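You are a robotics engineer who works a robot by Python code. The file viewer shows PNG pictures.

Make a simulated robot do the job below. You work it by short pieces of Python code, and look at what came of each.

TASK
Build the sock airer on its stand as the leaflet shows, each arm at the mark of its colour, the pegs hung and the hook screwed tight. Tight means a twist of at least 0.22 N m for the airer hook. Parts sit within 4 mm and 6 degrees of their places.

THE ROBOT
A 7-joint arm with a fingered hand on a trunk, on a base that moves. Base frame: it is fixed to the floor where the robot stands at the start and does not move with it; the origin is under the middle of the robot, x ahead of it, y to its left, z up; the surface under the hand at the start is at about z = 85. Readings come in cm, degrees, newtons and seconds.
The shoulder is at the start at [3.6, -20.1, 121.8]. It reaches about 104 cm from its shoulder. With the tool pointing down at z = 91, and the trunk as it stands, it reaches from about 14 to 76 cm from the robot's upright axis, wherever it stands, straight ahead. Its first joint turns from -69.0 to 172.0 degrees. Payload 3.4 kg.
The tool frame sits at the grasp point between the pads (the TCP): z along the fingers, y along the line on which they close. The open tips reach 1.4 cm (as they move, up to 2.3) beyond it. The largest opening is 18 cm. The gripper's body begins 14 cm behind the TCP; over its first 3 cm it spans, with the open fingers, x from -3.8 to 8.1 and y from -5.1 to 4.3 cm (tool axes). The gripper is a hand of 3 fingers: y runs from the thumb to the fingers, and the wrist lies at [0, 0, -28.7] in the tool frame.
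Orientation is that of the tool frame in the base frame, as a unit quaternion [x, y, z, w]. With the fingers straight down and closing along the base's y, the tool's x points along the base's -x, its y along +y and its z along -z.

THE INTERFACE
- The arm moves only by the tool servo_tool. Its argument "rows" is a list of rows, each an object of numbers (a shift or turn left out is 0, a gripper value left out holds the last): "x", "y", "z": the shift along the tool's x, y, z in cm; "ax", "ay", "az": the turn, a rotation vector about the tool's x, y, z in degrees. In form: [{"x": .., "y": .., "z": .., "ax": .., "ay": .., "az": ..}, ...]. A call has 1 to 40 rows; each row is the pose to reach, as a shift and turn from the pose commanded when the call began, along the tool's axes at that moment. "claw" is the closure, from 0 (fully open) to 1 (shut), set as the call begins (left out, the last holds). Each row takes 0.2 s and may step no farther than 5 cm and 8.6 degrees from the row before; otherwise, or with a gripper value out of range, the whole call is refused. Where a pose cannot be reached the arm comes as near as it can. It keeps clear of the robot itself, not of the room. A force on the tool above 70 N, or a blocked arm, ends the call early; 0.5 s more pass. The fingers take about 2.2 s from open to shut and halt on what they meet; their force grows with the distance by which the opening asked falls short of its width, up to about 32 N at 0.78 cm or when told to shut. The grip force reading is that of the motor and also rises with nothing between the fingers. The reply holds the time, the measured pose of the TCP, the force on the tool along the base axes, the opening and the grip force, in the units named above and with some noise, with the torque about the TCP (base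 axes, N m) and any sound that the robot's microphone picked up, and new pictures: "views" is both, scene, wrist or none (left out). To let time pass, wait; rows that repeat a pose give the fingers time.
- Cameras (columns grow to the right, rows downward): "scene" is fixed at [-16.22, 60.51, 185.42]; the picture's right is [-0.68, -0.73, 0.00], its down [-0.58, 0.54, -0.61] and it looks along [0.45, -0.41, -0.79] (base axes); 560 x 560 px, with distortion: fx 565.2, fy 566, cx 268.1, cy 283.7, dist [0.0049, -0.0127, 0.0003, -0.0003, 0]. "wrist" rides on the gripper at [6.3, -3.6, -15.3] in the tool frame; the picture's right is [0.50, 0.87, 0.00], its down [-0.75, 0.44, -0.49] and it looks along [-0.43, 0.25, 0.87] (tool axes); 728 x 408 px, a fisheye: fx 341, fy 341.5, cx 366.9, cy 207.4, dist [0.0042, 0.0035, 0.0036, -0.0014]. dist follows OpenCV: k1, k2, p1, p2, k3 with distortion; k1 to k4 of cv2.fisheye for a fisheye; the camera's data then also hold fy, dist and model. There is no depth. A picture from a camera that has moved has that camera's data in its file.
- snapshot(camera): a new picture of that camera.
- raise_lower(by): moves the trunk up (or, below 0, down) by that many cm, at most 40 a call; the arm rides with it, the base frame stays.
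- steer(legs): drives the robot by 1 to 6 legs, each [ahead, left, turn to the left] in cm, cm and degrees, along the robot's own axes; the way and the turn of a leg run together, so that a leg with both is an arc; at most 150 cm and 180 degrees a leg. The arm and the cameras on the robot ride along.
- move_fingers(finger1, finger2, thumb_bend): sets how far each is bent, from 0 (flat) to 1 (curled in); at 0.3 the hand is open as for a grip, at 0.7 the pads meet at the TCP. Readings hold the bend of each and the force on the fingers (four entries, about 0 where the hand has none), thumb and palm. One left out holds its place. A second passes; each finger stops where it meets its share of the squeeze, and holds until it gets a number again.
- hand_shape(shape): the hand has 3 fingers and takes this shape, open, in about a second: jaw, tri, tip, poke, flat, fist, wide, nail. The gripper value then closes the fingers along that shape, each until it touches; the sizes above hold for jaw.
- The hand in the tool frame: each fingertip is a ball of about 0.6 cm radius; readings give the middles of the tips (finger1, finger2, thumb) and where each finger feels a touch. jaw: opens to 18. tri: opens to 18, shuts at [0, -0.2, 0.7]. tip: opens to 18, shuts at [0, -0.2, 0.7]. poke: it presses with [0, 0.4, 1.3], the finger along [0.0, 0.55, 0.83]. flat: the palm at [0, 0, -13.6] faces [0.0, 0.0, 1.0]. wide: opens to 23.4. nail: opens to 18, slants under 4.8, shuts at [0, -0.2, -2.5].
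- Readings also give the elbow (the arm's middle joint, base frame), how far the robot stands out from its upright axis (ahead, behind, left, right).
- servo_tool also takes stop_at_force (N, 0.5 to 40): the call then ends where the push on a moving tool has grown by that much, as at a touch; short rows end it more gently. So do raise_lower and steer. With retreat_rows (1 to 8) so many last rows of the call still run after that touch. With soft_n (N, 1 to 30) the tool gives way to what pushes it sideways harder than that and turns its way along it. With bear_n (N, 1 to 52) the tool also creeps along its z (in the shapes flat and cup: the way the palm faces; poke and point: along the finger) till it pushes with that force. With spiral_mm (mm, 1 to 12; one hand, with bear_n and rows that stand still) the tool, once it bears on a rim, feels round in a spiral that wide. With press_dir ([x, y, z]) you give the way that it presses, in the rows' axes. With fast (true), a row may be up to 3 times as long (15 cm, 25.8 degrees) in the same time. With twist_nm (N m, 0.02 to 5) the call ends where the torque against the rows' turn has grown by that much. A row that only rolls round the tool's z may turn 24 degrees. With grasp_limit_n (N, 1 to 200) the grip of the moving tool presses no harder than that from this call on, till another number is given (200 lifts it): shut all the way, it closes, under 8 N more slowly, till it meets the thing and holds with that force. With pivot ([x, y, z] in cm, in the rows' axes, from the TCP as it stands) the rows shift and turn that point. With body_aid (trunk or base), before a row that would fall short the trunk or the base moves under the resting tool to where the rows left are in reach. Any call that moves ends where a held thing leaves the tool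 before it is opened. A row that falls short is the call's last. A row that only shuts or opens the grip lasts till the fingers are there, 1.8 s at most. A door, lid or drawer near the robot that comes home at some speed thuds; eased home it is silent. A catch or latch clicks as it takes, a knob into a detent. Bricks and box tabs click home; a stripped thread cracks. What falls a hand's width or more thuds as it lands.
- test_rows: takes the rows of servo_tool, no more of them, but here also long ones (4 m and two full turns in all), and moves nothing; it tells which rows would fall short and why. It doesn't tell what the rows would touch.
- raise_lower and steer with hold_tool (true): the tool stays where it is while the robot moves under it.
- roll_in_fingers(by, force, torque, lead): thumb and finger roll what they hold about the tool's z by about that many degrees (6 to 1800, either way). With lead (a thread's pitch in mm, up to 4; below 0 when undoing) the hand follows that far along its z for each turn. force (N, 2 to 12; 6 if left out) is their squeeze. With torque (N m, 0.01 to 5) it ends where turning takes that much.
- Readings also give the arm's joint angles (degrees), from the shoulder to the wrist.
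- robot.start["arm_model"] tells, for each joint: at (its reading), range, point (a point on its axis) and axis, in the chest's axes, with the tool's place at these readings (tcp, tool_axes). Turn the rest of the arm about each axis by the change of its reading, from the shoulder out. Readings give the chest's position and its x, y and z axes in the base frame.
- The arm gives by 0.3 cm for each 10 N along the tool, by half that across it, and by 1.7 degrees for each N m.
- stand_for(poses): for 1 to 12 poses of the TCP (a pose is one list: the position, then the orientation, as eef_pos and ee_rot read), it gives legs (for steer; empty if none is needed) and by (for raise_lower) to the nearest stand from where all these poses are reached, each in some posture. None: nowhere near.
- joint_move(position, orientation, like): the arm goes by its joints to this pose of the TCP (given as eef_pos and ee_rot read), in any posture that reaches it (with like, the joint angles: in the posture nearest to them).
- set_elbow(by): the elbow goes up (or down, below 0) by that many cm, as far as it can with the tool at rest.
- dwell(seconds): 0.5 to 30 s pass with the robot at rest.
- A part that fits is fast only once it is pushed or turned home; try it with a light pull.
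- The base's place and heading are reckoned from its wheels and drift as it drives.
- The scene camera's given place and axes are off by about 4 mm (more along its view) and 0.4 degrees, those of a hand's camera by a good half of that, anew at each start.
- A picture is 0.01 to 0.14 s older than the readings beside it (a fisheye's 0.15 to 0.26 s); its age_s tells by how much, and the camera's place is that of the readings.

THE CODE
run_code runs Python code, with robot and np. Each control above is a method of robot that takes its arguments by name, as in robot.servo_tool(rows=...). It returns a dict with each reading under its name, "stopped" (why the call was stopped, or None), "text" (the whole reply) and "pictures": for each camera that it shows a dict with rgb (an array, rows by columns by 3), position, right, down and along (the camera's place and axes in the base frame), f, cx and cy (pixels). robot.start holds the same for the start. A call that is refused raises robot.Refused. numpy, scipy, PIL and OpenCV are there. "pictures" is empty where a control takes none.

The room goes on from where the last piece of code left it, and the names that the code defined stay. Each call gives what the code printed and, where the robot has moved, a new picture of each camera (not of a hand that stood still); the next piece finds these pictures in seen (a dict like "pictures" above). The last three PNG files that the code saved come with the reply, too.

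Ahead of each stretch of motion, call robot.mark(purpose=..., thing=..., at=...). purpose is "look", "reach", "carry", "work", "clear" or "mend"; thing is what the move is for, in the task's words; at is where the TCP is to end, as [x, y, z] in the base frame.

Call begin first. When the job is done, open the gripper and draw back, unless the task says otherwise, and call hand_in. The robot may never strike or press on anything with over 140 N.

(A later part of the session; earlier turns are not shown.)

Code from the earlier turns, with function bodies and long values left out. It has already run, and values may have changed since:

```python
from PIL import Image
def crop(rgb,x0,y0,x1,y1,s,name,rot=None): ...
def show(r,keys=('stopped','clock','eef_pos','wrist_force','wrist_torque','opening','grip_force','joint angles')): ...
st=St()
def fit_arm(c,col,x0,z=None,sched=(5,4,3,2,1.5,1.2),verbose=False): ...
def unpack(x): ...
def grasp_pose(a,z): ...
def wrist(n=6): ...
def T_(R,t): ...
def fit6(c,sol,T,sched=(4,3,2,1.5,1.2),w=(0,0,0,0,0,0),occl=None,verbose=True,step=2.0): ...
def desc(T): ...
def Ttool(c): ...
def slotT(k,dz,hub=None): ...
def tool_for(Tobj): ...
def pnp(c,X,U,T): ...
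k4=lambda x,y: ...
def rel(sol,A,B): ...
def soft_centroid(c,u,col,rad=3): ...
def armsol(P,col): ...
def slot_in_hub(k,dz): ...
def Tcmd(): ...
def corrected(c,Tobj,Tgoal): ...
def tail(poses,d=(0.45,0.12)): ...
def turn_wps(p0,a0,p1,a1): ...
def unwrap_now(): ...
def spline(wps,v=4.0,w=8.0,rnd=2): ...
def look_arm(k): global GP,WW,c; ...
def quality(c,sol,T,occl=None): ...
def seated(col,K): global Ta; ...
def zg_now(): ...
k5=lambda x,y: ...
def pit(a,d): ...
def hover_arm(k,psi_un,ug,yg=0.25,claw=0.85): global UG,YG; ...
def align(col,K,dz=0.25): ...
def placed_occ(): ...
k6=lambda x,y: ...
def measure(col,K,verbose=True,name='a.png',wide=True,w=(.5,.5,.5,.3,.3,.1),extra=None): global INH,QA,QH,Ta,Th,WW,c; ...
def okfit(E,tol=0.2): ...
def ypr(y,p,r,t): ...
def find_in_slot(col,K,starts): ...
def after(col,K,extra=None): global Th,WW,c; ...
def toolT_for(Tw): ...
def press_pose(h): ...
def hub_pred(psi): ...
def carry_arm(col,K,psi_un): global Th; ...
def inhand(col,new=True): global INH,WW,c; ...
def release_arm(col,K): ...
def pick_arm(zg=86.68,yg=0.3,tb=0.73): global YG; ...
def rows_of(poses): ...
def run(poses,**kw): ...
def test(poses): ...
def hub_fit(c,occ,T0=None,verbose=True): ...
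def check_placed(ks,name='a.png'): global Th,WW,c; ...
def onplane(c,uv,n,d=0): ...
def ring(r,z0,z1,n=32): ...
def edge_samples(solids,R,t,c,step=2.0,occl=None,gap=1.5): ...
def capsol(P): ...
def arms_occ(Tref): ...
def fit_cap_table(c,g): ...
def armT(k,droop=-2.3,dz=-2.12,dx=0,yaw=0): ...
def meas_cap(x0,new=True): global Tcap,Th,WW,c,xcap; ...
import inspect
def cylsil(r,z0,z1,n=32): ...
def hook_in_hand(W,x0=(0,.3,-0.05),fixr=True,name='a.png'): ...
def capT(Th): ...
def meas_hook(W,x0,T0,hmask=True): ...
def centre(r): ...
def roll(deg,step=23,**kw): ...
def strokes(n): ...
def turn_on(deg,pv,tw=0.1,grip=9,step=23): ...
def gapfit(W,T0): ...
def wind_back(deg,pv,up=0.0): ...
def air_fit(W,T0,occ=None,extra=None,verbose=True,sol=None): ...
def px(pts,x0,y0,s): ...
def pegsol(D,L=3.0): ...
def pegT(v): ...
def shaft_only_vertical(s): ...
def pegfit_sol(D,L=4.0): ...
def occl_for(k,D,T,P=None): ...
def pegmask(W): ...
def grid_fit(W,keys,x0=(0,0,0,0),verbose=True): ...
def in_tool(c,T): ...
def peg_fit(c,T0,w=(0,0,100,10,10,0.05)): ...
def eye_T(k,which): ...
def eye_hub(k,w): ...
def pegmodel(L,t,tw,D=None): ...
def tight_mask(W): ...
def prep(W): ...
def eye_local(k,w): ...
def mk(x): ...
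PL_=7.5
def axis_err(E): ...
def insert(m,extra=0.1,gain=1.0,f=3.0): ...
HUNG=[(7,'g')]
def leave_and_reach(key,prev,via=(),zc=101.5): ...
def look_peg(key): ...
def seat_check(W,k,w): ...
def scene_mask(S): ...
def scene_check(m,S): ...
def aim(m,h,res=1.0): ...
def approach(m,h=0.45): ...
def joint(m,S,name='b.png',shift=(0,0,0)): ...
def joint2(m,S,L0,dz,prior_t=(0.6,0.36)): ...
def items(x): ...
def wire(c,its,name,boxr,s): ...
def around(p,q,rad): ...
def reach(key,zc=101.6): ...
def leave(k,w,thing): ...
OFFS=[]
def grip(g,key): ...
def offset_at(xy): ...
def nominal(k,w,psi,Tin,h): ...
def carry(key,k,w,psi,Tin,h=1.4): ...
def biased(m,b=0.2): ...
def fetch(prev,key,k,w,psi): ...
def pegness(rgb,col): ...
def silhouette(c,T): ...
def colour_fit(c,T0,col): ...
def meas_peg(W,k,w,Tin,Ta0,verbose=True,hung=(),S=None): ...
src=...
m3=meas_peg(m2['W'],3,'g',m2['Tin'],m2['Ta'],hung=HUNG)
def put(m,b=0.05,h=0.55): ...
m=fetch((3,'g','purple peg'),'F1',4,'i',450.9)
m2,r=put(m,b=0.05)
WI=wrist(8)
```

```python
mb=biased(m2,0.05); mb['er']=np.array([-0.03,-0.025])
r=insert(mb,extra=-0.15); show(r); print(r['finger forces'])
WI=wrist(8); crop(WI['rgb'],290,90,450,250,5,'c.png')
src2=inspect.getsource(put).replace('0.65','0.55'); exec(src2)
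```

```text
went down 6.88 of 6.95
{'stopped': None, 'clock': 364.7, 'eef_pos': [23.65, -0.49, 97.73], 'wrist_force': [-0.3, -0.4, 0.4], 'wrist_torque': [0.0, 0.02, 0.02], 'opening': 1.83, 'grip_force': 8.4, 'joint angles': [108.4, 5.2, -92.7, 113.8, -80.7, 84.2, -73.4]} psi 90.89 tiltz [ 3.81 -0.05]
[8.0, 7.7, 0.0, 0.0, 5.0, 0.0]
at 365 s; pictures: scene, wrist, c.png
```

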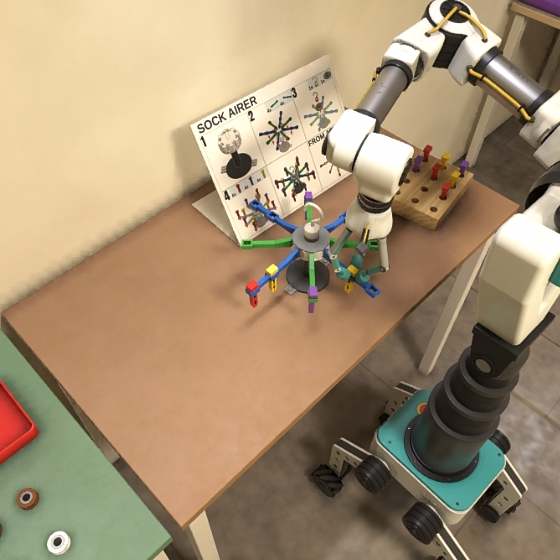

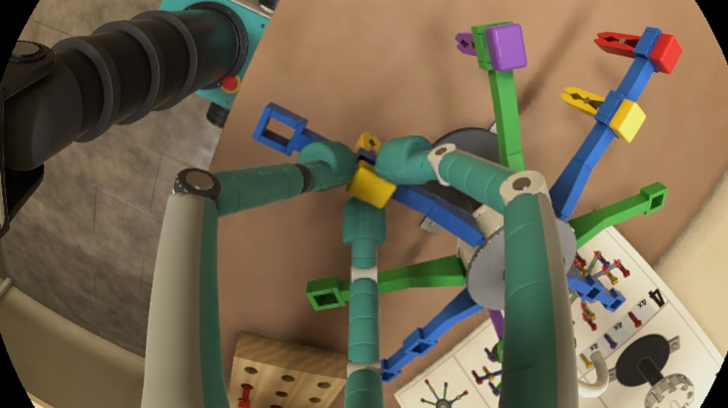

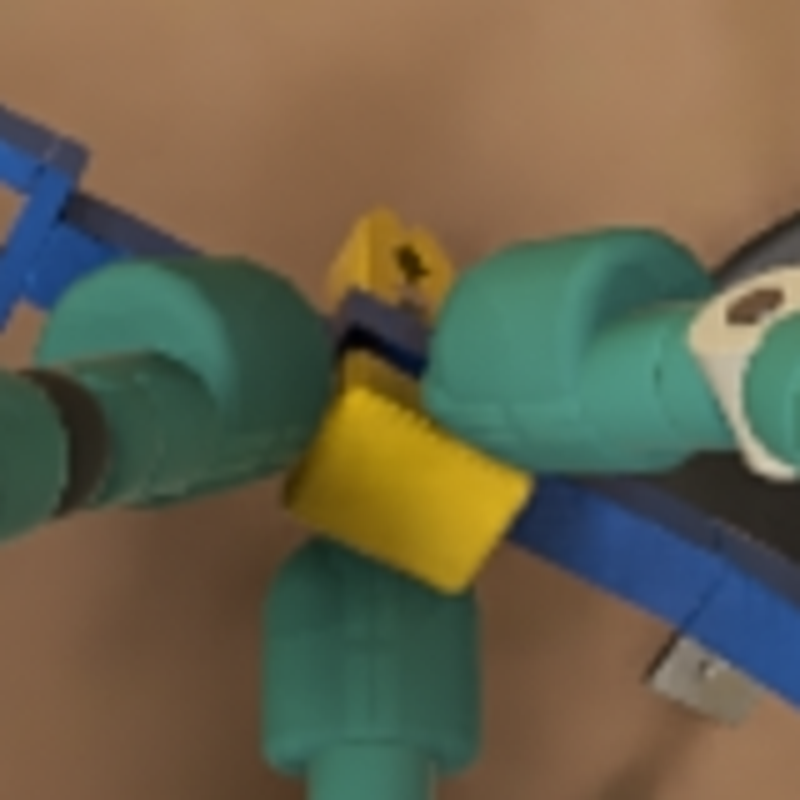

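```python
m=fetch((4,'i','yellow peg'),'N1',4,'o',450.9)
```

```text
seat (4, 'i') pos [-0.04   0.067  1.224] yaw -1.52 pitch -1.59 roll -0.59 q 0.79 0.87
17 every row is in reach nearest to hook 12.0
{'stopped': None, 'clock': 369.8, 'eef_pos': [27.76, -39.09, 93.5], 'wrist_force': [-0.2, 0.1, -0.5], 'wrist_torque': [-0.02, 0.02, 0.0], 'opening': 3.65, 'grip_force': 0.0, 'joint angles': [107.4, 76.0, -101.8, 131.0, -86.7, 89.5, -45.4]} psi 9.52 tiltz [-0.22 -0.13]
grid shift [-0.14 -0.1  -0.13] pos [ 33.156 -44.969  93.179] yaw -0.02 pitch -0.29 roll 0.32 q 0.72
peg in hand [-0.02  0.37  0.23] [-0.3  0.4  0.5] q 0.52
grip 1.57 8.5 [6.2, 7.0, 0.1, 0.0, 6.7, 0.1] [[1.32, 0.68, 0.57], [-1.06, 0.58, 0.75], [0.04, -0.88, 0.71]]
grid shift [-0.17 -0.13  0.17] pos [ 34.013 -45.931  93.477] yaw 0.03 pitch -0.19 roll 0.56 q 0.77
held [array([-0.09,  0.71, -0.  ]), array([ 1.98,  2.95, -0.64])] q 0.67
20 every row is in reach nearest to hook 17.0 lowest over airer 106.9
{'stopped': None, 'clock': 375.7, 'eef_pos': [18.17, -0.6, 105.09], 'wrist_force': [-0.4, 0.3, -0.2], 'wrist_torque': [0.02, 0.03, 0.0], 'opening': 1.48, 'grip_force': 6.4, 'joint angles': [117.9, 2.9, -86.2, 116.7, -69.9, 85.4, -65.6]} psi 88.70 tiltz [ 4.21 -0.21]
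end in tool: colour [-0.003  0.515] edges [-0.088  0.615] cost 50
airer pos [35.734 -0.518 97.918] yaw 0.85 pitch -0.21 roll 0.48 q 0.90
q peg 0.59 eye 0.84 in hand [-0.05  0.79  0.  ] [-0.2  1.7  0. ] | axis off [0.461 0.117] tip [0.46 0.13 1.36] yaw -1.9 lean [ 0.1 -0.6] eye shift [-0.   -0.01]
scene says the shaft is off by -0.058 along [-0.88 -0.48] q 0.93
at 376 s; pictures: scene, wrist, c.png, a.png, b.png
```

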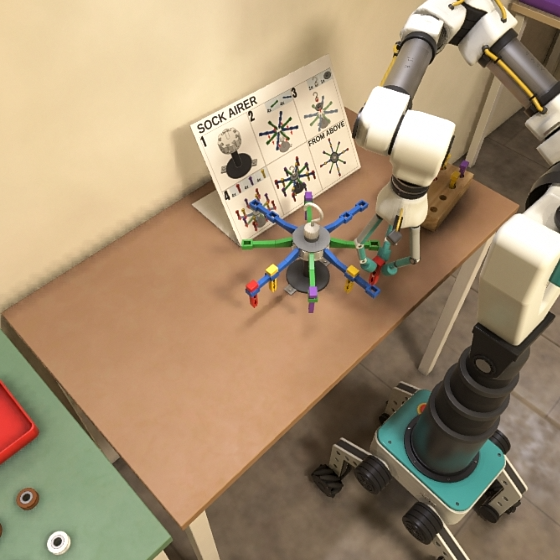

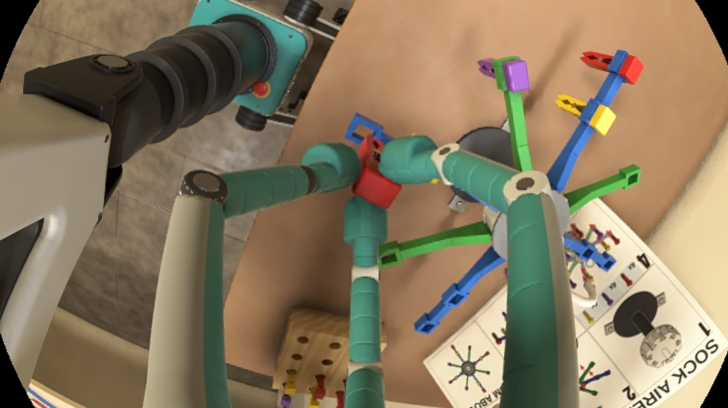

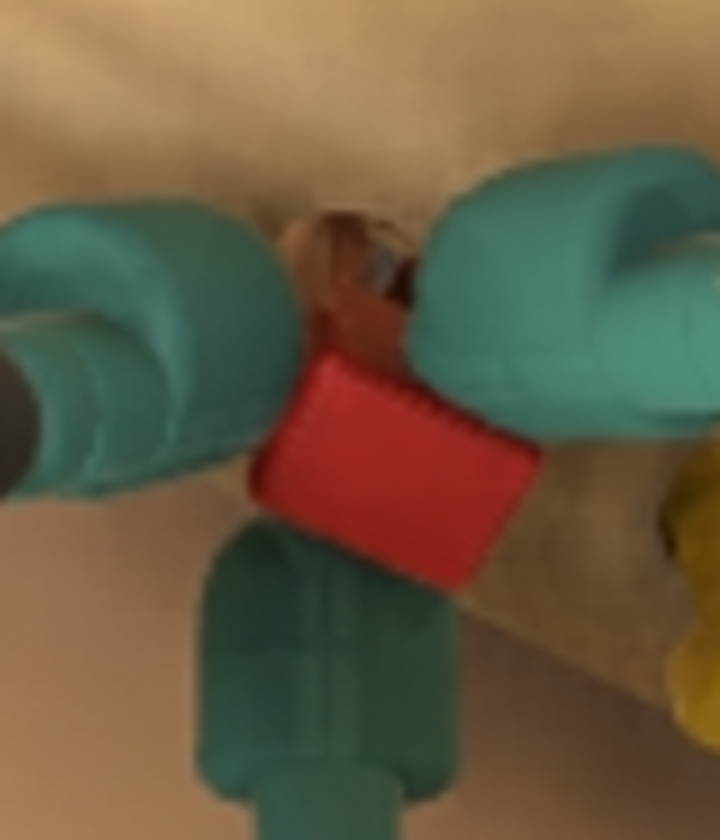

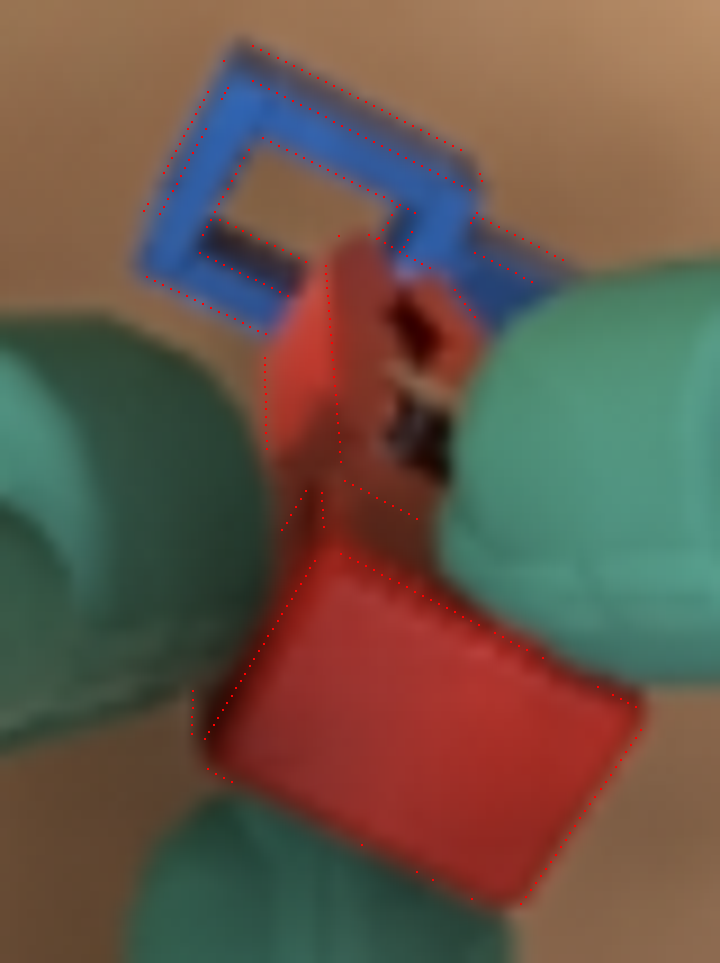

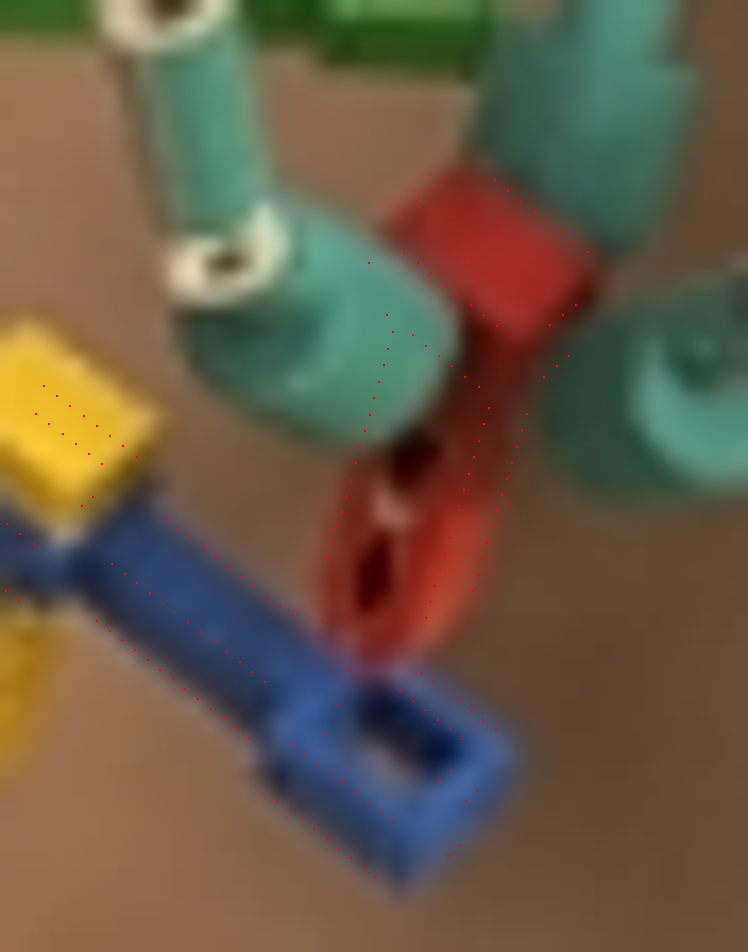

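```python
def set_z(Tin,z):
    cam=np.array([6.3,-3.6,-15.3]); T=Tin.copy(); T[:3,3]=cam+(T[:3,3]-cam)*(z-cam[2])/(T[2,3]-cam[2]); return T
m=meas_peg(m['W'],4,'o',set_z(m['Tin'],0.12),m['Ta'],hung=HUNG)
m2,r=put(m,b=0.05)
WI=wrist(8); crop(WI['rgb'],290,90,450,250,5,'c.png')
```

```text
end in tool: colour [-0.029  0.531] edges [-0.118  0.633] cost 51
airer pos [35.735 -0.519 97.917] yaw 0.85 pitch -0.21 roll 0.49 q 0.90
q peg 0.60 eye 0.84 in hand [-0.1   0.83  0.12] [0.2 1.9 0.2] | axis off [0.475 0.094] tip [0.48 0.11 1.25] yaw -1.4 lean [-0.1 -0.4] eye shift [-0.01 -0.01]
shift [-0.44 -0.13 -0.77] turn [-0.   0.  -1.4]
{'stopped': None, 'clock': 377.3, 'eef_pos': [17.82, -0.69, 104.27], 'wrist_force': [0.3, -0.3, -0.4], 'opening': 1.52} psi 90.32 tiltz [4.21 0.01]
end in tool: colour [-0.009  0.484] edges [-0.108  0.617] cost 53
airer pos [35.752 -0.481 97.849] yaw 0.82 pitch -0.10 roll 0.22 q 0.92
q peg 0.61 eye 0.85 in hand [-0.1   0.82  0.12] [0.5 2.1 0.3] | axis off [0.013 0.016] tip [0.02 0.02 0.38] yaw 0.2 lean [-0.2  0. ] eye shift [ 0.02 -0.01]
scene says the shaft is off by 0.019 along [-0.88 -0.47] q 0.93
biased err [0.003 0.031] h 0.43
the two views differ by 0.04
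not inserting
at 377 s; pictures: scene, wrist, a.png, b.png, c.png
```

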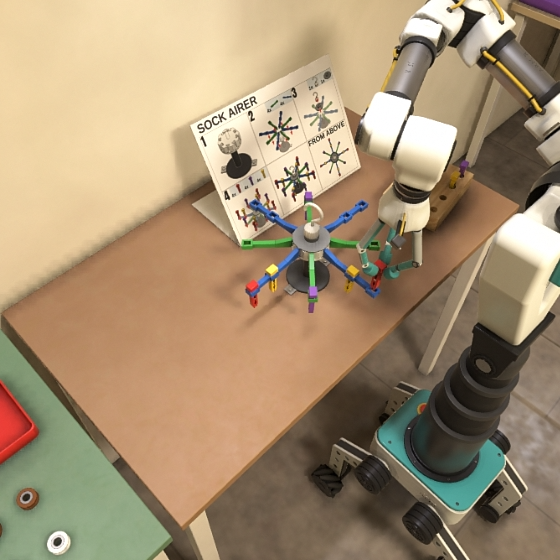

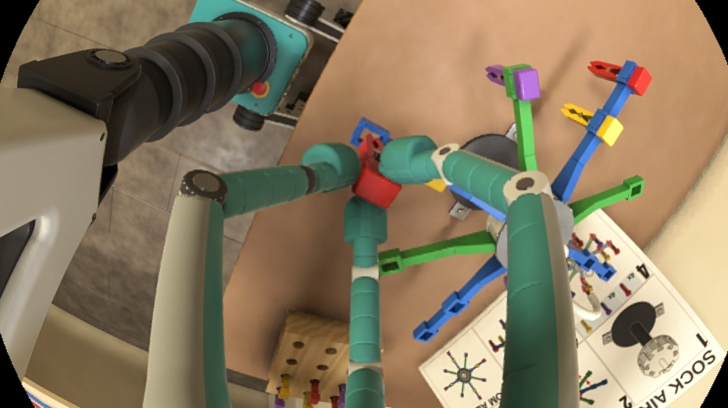

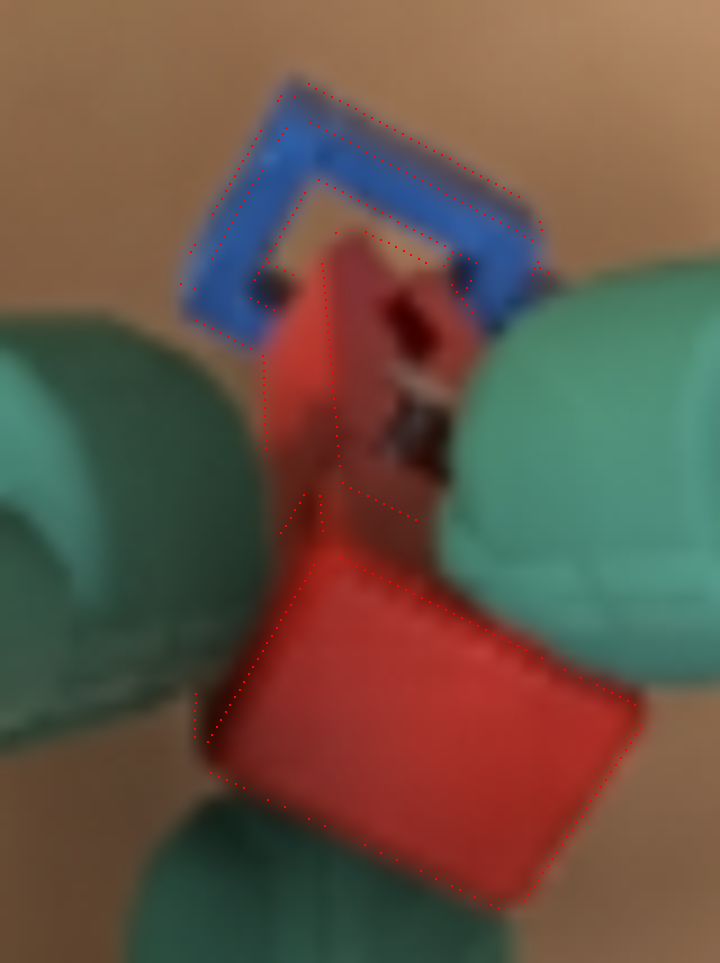

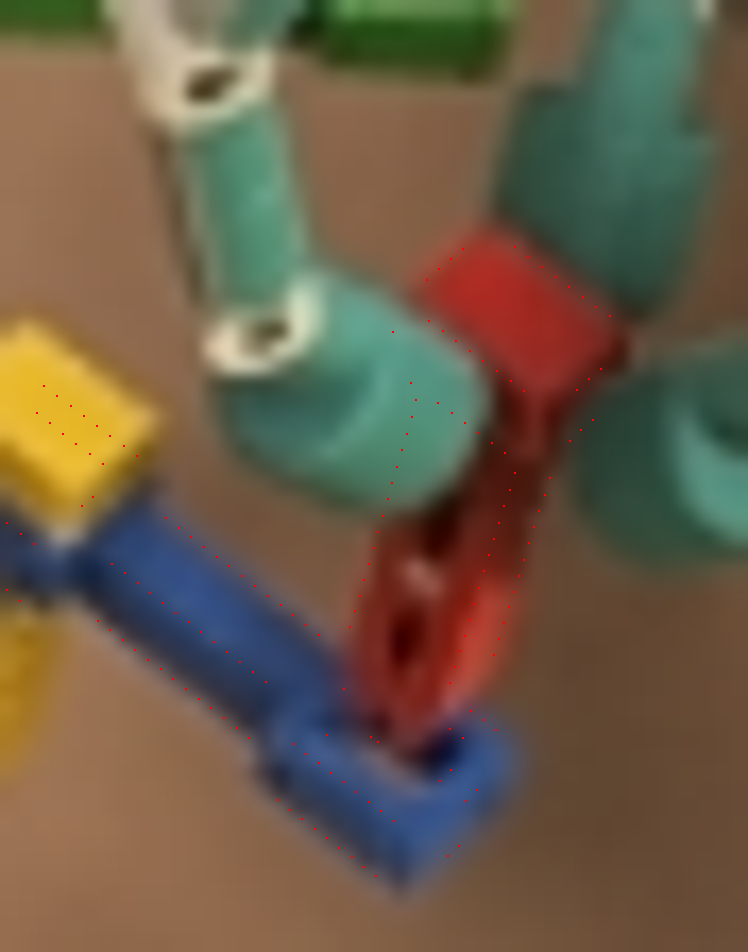

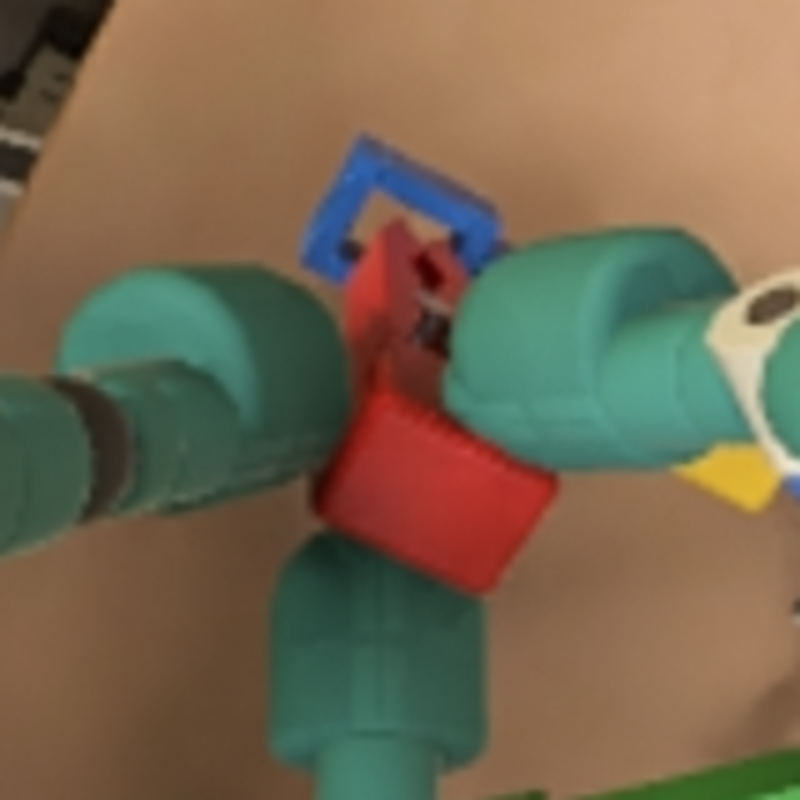

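```python
mb=biased(m2,0.0); mb['er']=np.array([0.02,0.0])
r=insert(mb,extra=-0.1); show(r); print(r['finger forces'])
WI=wrist(8); crop(WI['rgb'],290,90,450,250,5,'c.png')
src=src.replace("np.array([0.15,-0.08,0])","np.array({'P':[0.15,-0.08,0],'Y':[0.14,-0.04,0],'R':[0.08,0.0,0]}[col])"); exec(src)
```

```text
went down 6.61 of 6.77
{'stopped': None, 'clock': 381.1, 'eef_pos': [17.94, -0.62, 97.66], 'wrist_force': [0.8, 0.3, 0.0], 'wrist_torque': [-0.01, -0.01, 0.0], 'opening': 1.62, 'grip_force': 6.5, 'joint angles': [113.1, 0.9, -93.4, 120.0, -78.1, 79.8, -63.2]} psi 90.32 tiltz [4.21 0.01]
[6.7, 7.1, 0.0, 0.1, 1.7, 0.0]
at 381 s; pictures: scene, wrist, c.png
```

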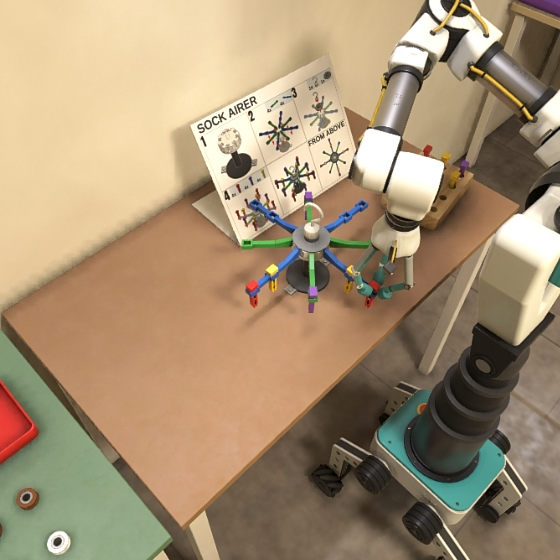

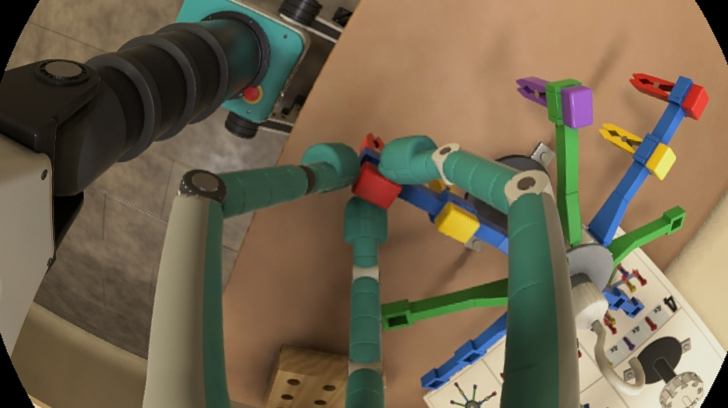

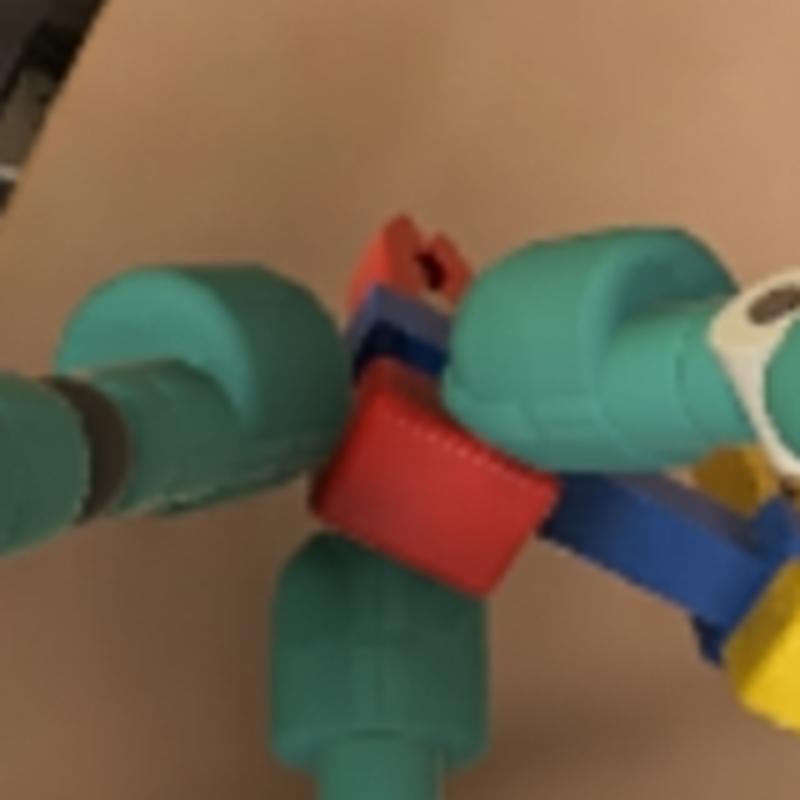

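```python
s_=inspect.getsource(grip).replace("z=float(np.clip(z-0.05,0.0,0.35))","z=float(np.clip(0.4*z+0.6*(g['e'][2]+(GOAL[2]-g['e'][2])*0.6)-0.05,0.0,0.35))"); exec(s_); grip_src=s_
s_=inspect.getsource(reach).replace("[-0.02,0.14]","[0.10,0.16]"); exec(s_); reach_src=s_
GOAL=np.array([-0.25,0.31,0.2])
m=fetch((4,'o','red peg'),'F2',1,'g',315.9)
```

```text
seat (4, 'o') pos [ 0.213 -0.215  0.506] yaw -1.15 pitch 2.94 roll 3.78 q 0.77 0.71
18 every row is in reach nearest to hook 16.1
{'stopped': None, 'clock': 387.4, 'eef_pos': [38.68, -42.32, 93.57], 'wrist_force': [-1.1, 0.0, 0.4], 'wrist_torque': [-0.03, -0.01, -0.03], 'opening': 3.54, 'grip_force': 0.0, 'joint angles': [109.0, 69.1, -106.2, 111.2, -85.8, 86.4, -59.1]} psi 9.76 tiltz [0.11 0.01]
grid shift [-0.14 -0.07  0.09] pos [ 34.046 -45.876  93.401] yaw -0.21 pitch -0.02 roll 0.03 q 0.71
peg in hand [-0.18  0.27  0.15] [-0.7 -0.   1.9] q 0.81
grip 1.56 9.3 [7.1, 7.0, 0.0, 0.0, 7.1, 0.0] [[1.17, 0.62, 0.68], [-1.24, 0.69, 0.61], [-0.06, -1.21, 0.6]]
grid shift [-0.02  0.01  0.09] pos [ 33.264 -46.456  93.399] yaw -0.45 pitch -0.02 roll 0.11 q 0.69
held [array([-0.15,  0.45,  0.12]), array([-1.74,  0.9 , -0.49])] q 0.64
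23 every row is in reach nearest to hook 8.8 lowest over airer 106.9
{'stopped': None, 'clock': 394.2, 'eef_pos': [45.57, 9.57, 105.44], 'wrist_force': [0.5, -0.1, 0.1], 'wrist_torque': [0.05, 0.01, -0.01], 'opening': 1.62, 'grip_force': 8.6, 'joint angles': [114.7, -10.2, -103.1, 56.0, -63.1, 90.5, 15.4]} psi -42.56 tiltz [-1.09 -1.54]
end in tool: colour [-0.01   0.301] edges [-0.041  0.25 ] cost 81
airer pos [35.689 -0.286 97.737] yaw 0.95 pitch -0.64 roll -0.24 q 0.91
q peg 0.79 eye 0.94 in hand [-0.16  0.6   0.12] [-0.2  2.5  1. ] | axis off [-0.083  0.261] tip [-0.    0.24  1.5 ] yaw 1.4 lean [-2.4  0.6] eye shift [ 0.03 -0.02]
scene says the shaft is off by -0.092 along [1.   0.06] q 1.00
at 394 s; pictures: scene, wrist, c.png, a.png, b.png
```

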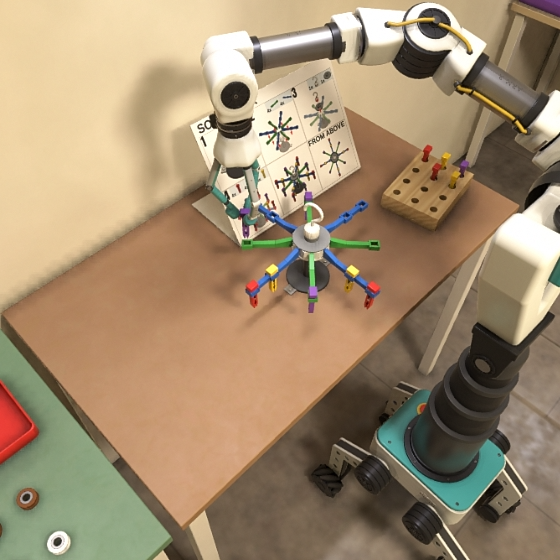

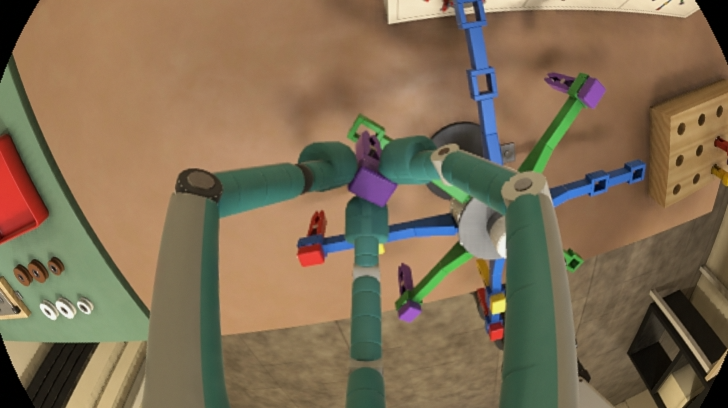

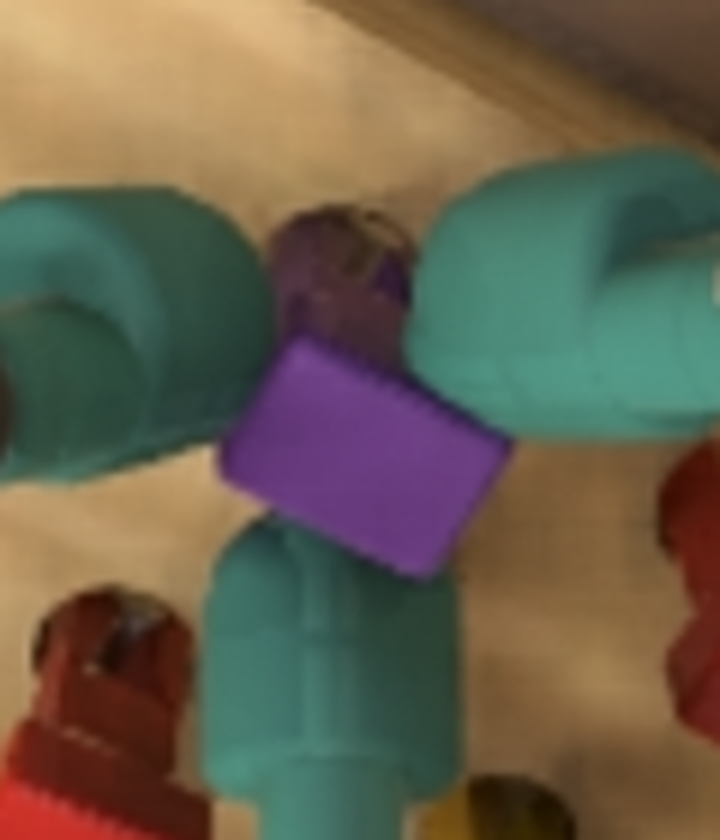

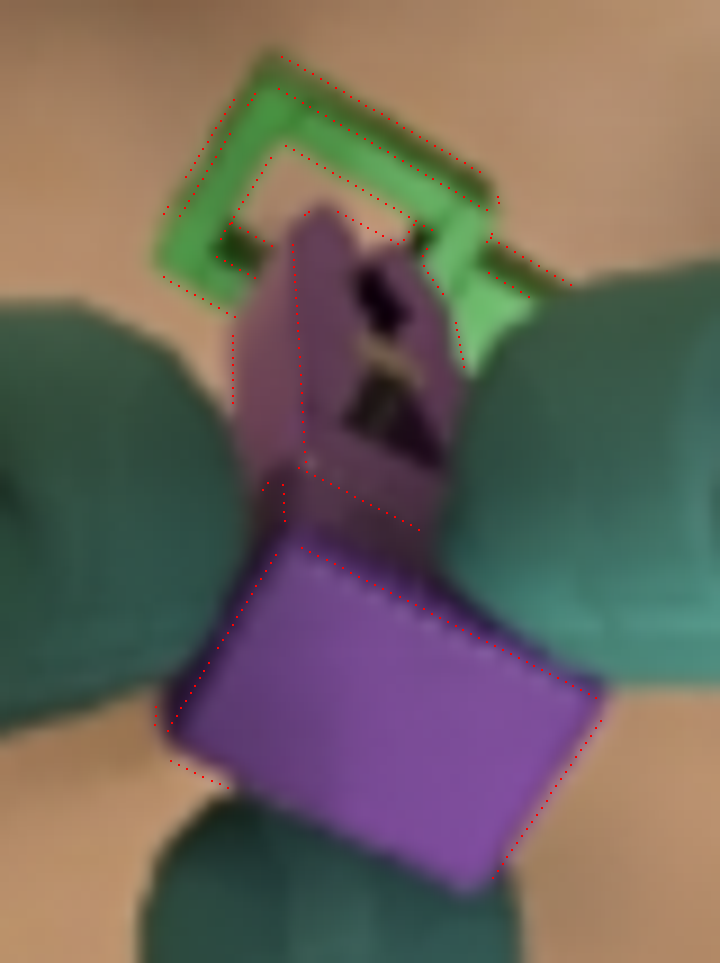

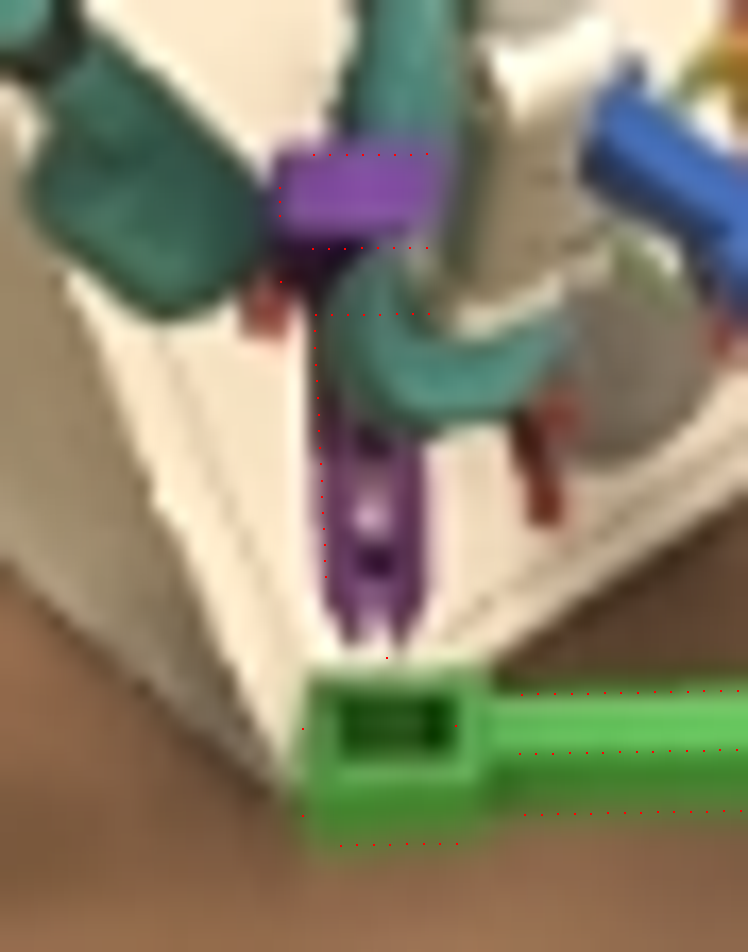

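```python
m2,r=put(m,b=0.05)
WI=wrist(8); crop(WI['rgb'],290,90,450,250,5,'c.png')
```

```text
shift [-0.09  0.25 -1.01] turn [-1.4 -0.1  1.5]
{'stopped': None, 'clock': 395.4, 'eef_pos': [45.49, 9.72, 104.48], 'wrist_force': [-0.7, -0.5, -0.2], 'opening': 1.62} psi -43.68 tiltz [-2.45 -2.72]
end in tool: colour [-0.035  0.359] edges [-0.053  0.29 ] cost 98
airer pos [35.694 -0.252 97.727] yaw 0.93 pitch -0.47 roll -0.22 q 0.91
q peg 0.71 eye 0.91 in hand [-0.13  0.59  0.12] [-0.8  2.   0.7] | axis off [ 0.156 -0.006] tip [ 0.16 -0.01  0.51] yaw -0.3 lean [-0.4  0.3] eye shift [ 0.04 -0.02]
scene says the shaft is off by -0.101 along [1.   0.07] q 1.00
biased err [0.145 0.009] h 0.56
the two views differ by 0.05
went down 6.77 of 6.95
{'stopped': None, 'clock': 399.2, 'eef_pos': [45.42, 9.65, 97.71], 'wrist_force': [-0.8, 1.0, 0.1], 'wrist_torque': [-0.05, 0.0, -0.02], 'opening': 1.62, 'grip_force': 9.0, 'joint angles': [108.6, -11.3, -106.5, 56.6, -65.9, 86.1, 17.3]} psi -43.68 tiltz [-2.45 -2.72]
[9.3, 10.3, 0.1, 0.0, 3.6, 0.0]
at 399 s; pictures: scene, wrist, a.png, b.png, c.png
```

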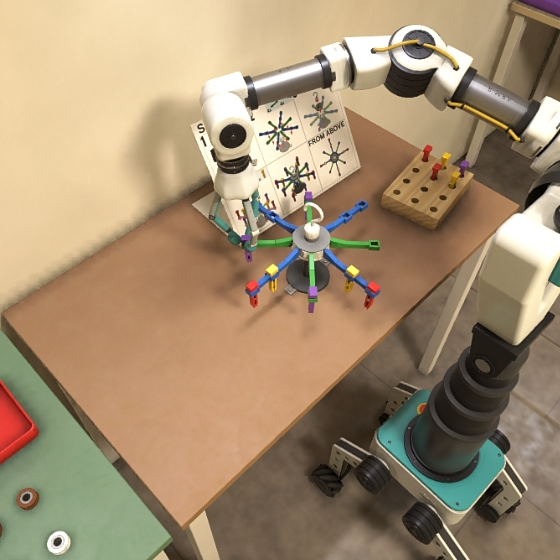

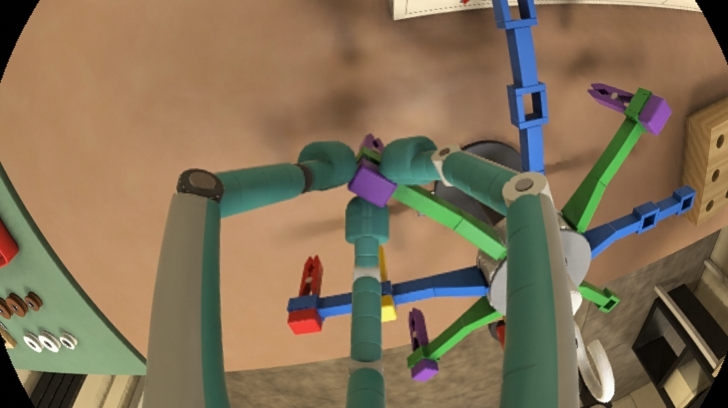

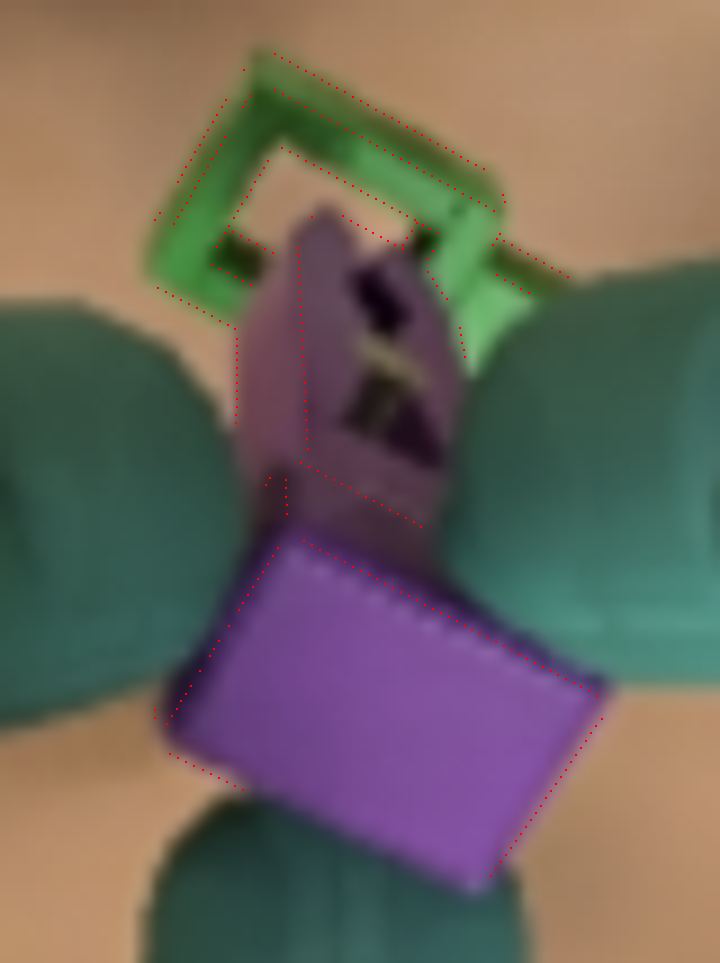

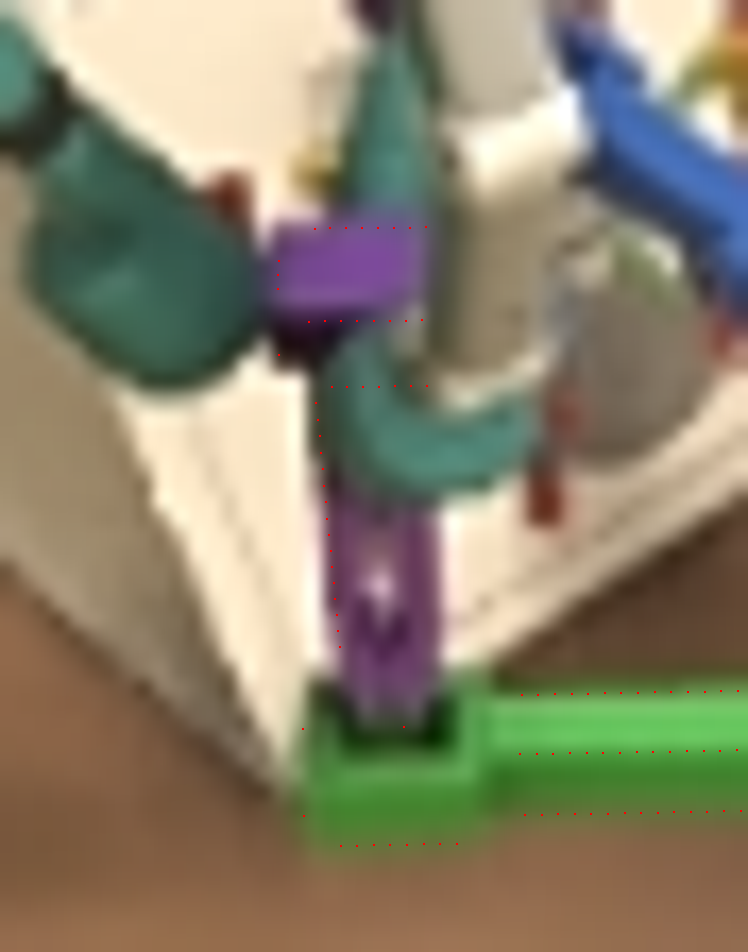

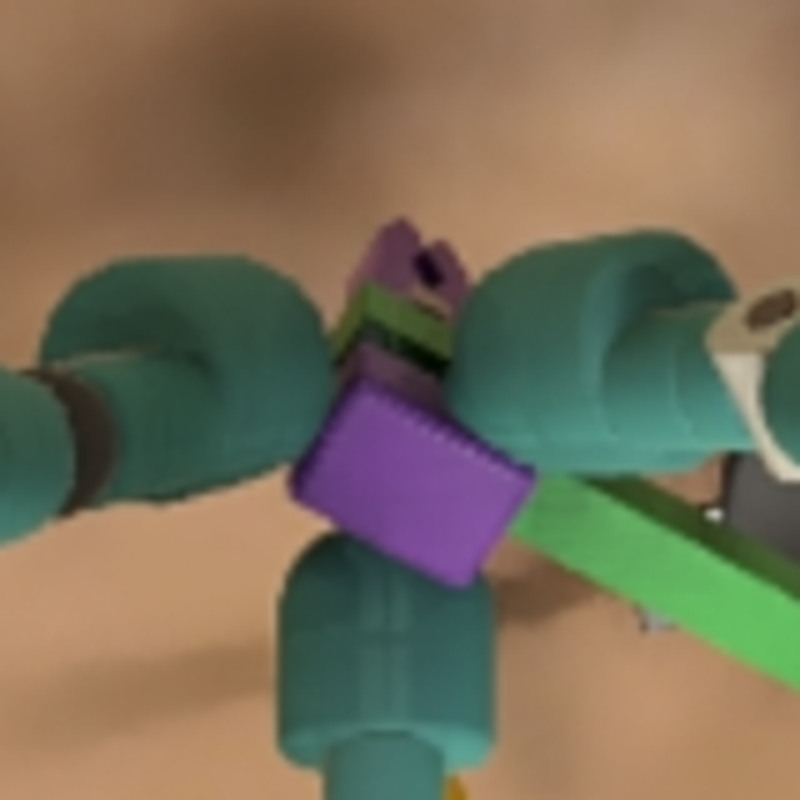

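```python
m=fetch((1,'g','purple peg'),'N2',0,'i',270.9)
```

```text
seat (1, 'g') pos [ 0.144 -0.152  0.74 ] yaw -0.99 pitch 4.04 roll 4.87 q 0.81 0.67
21 every row is in reach nearest to hook 10.9
{'stopped': None, 'clock': 405.3, 'eef_pos': [28.82, -43.96, 93.5], 'wrist_force': [-0.1, -0.1, 0.4], 'wrist_torque': [0.0, 0.0, 0.01], 'opening': 3.69, 'grip_force': 0.0, 'joint angles': [113.7, 82.9, -107.7, 127.4, -87.2, 90.3, -56.0]} psi 9.64 tiltz [ 0.24 -0.09]
grid shift [ 0.06 -0.07  0.1 ] pos [ 33.349 -46.546  93.407] yaw 0.15 pitch -0.57 roll 0.81 q 0.73
peg in hand [-0.13  0.31  0.15] [-0.3  0.8  0.3] q 0.81
grip 1.89 8.7 [7.5, 7.6, 0.0, 0.1, 7.0, 0.0] [[1.29, 0.74, 0.7], [-1.07, 0.48, 0.77], [-0.07, -1.28, 0.6]]
grid shift [ 0.09 -0.11  0.16] pos [ 34.484 -47.159  93.469] yaw 0.11 pitch -0.32 roll 1.17 q 0.70
held [array([-0.44,  0.54,  0.07]), array([0.59, 2.51, 1.35])] q 0.36
check the grip
at 407 s; pictures: scene, wrist, a.png, d.png, c.png
```

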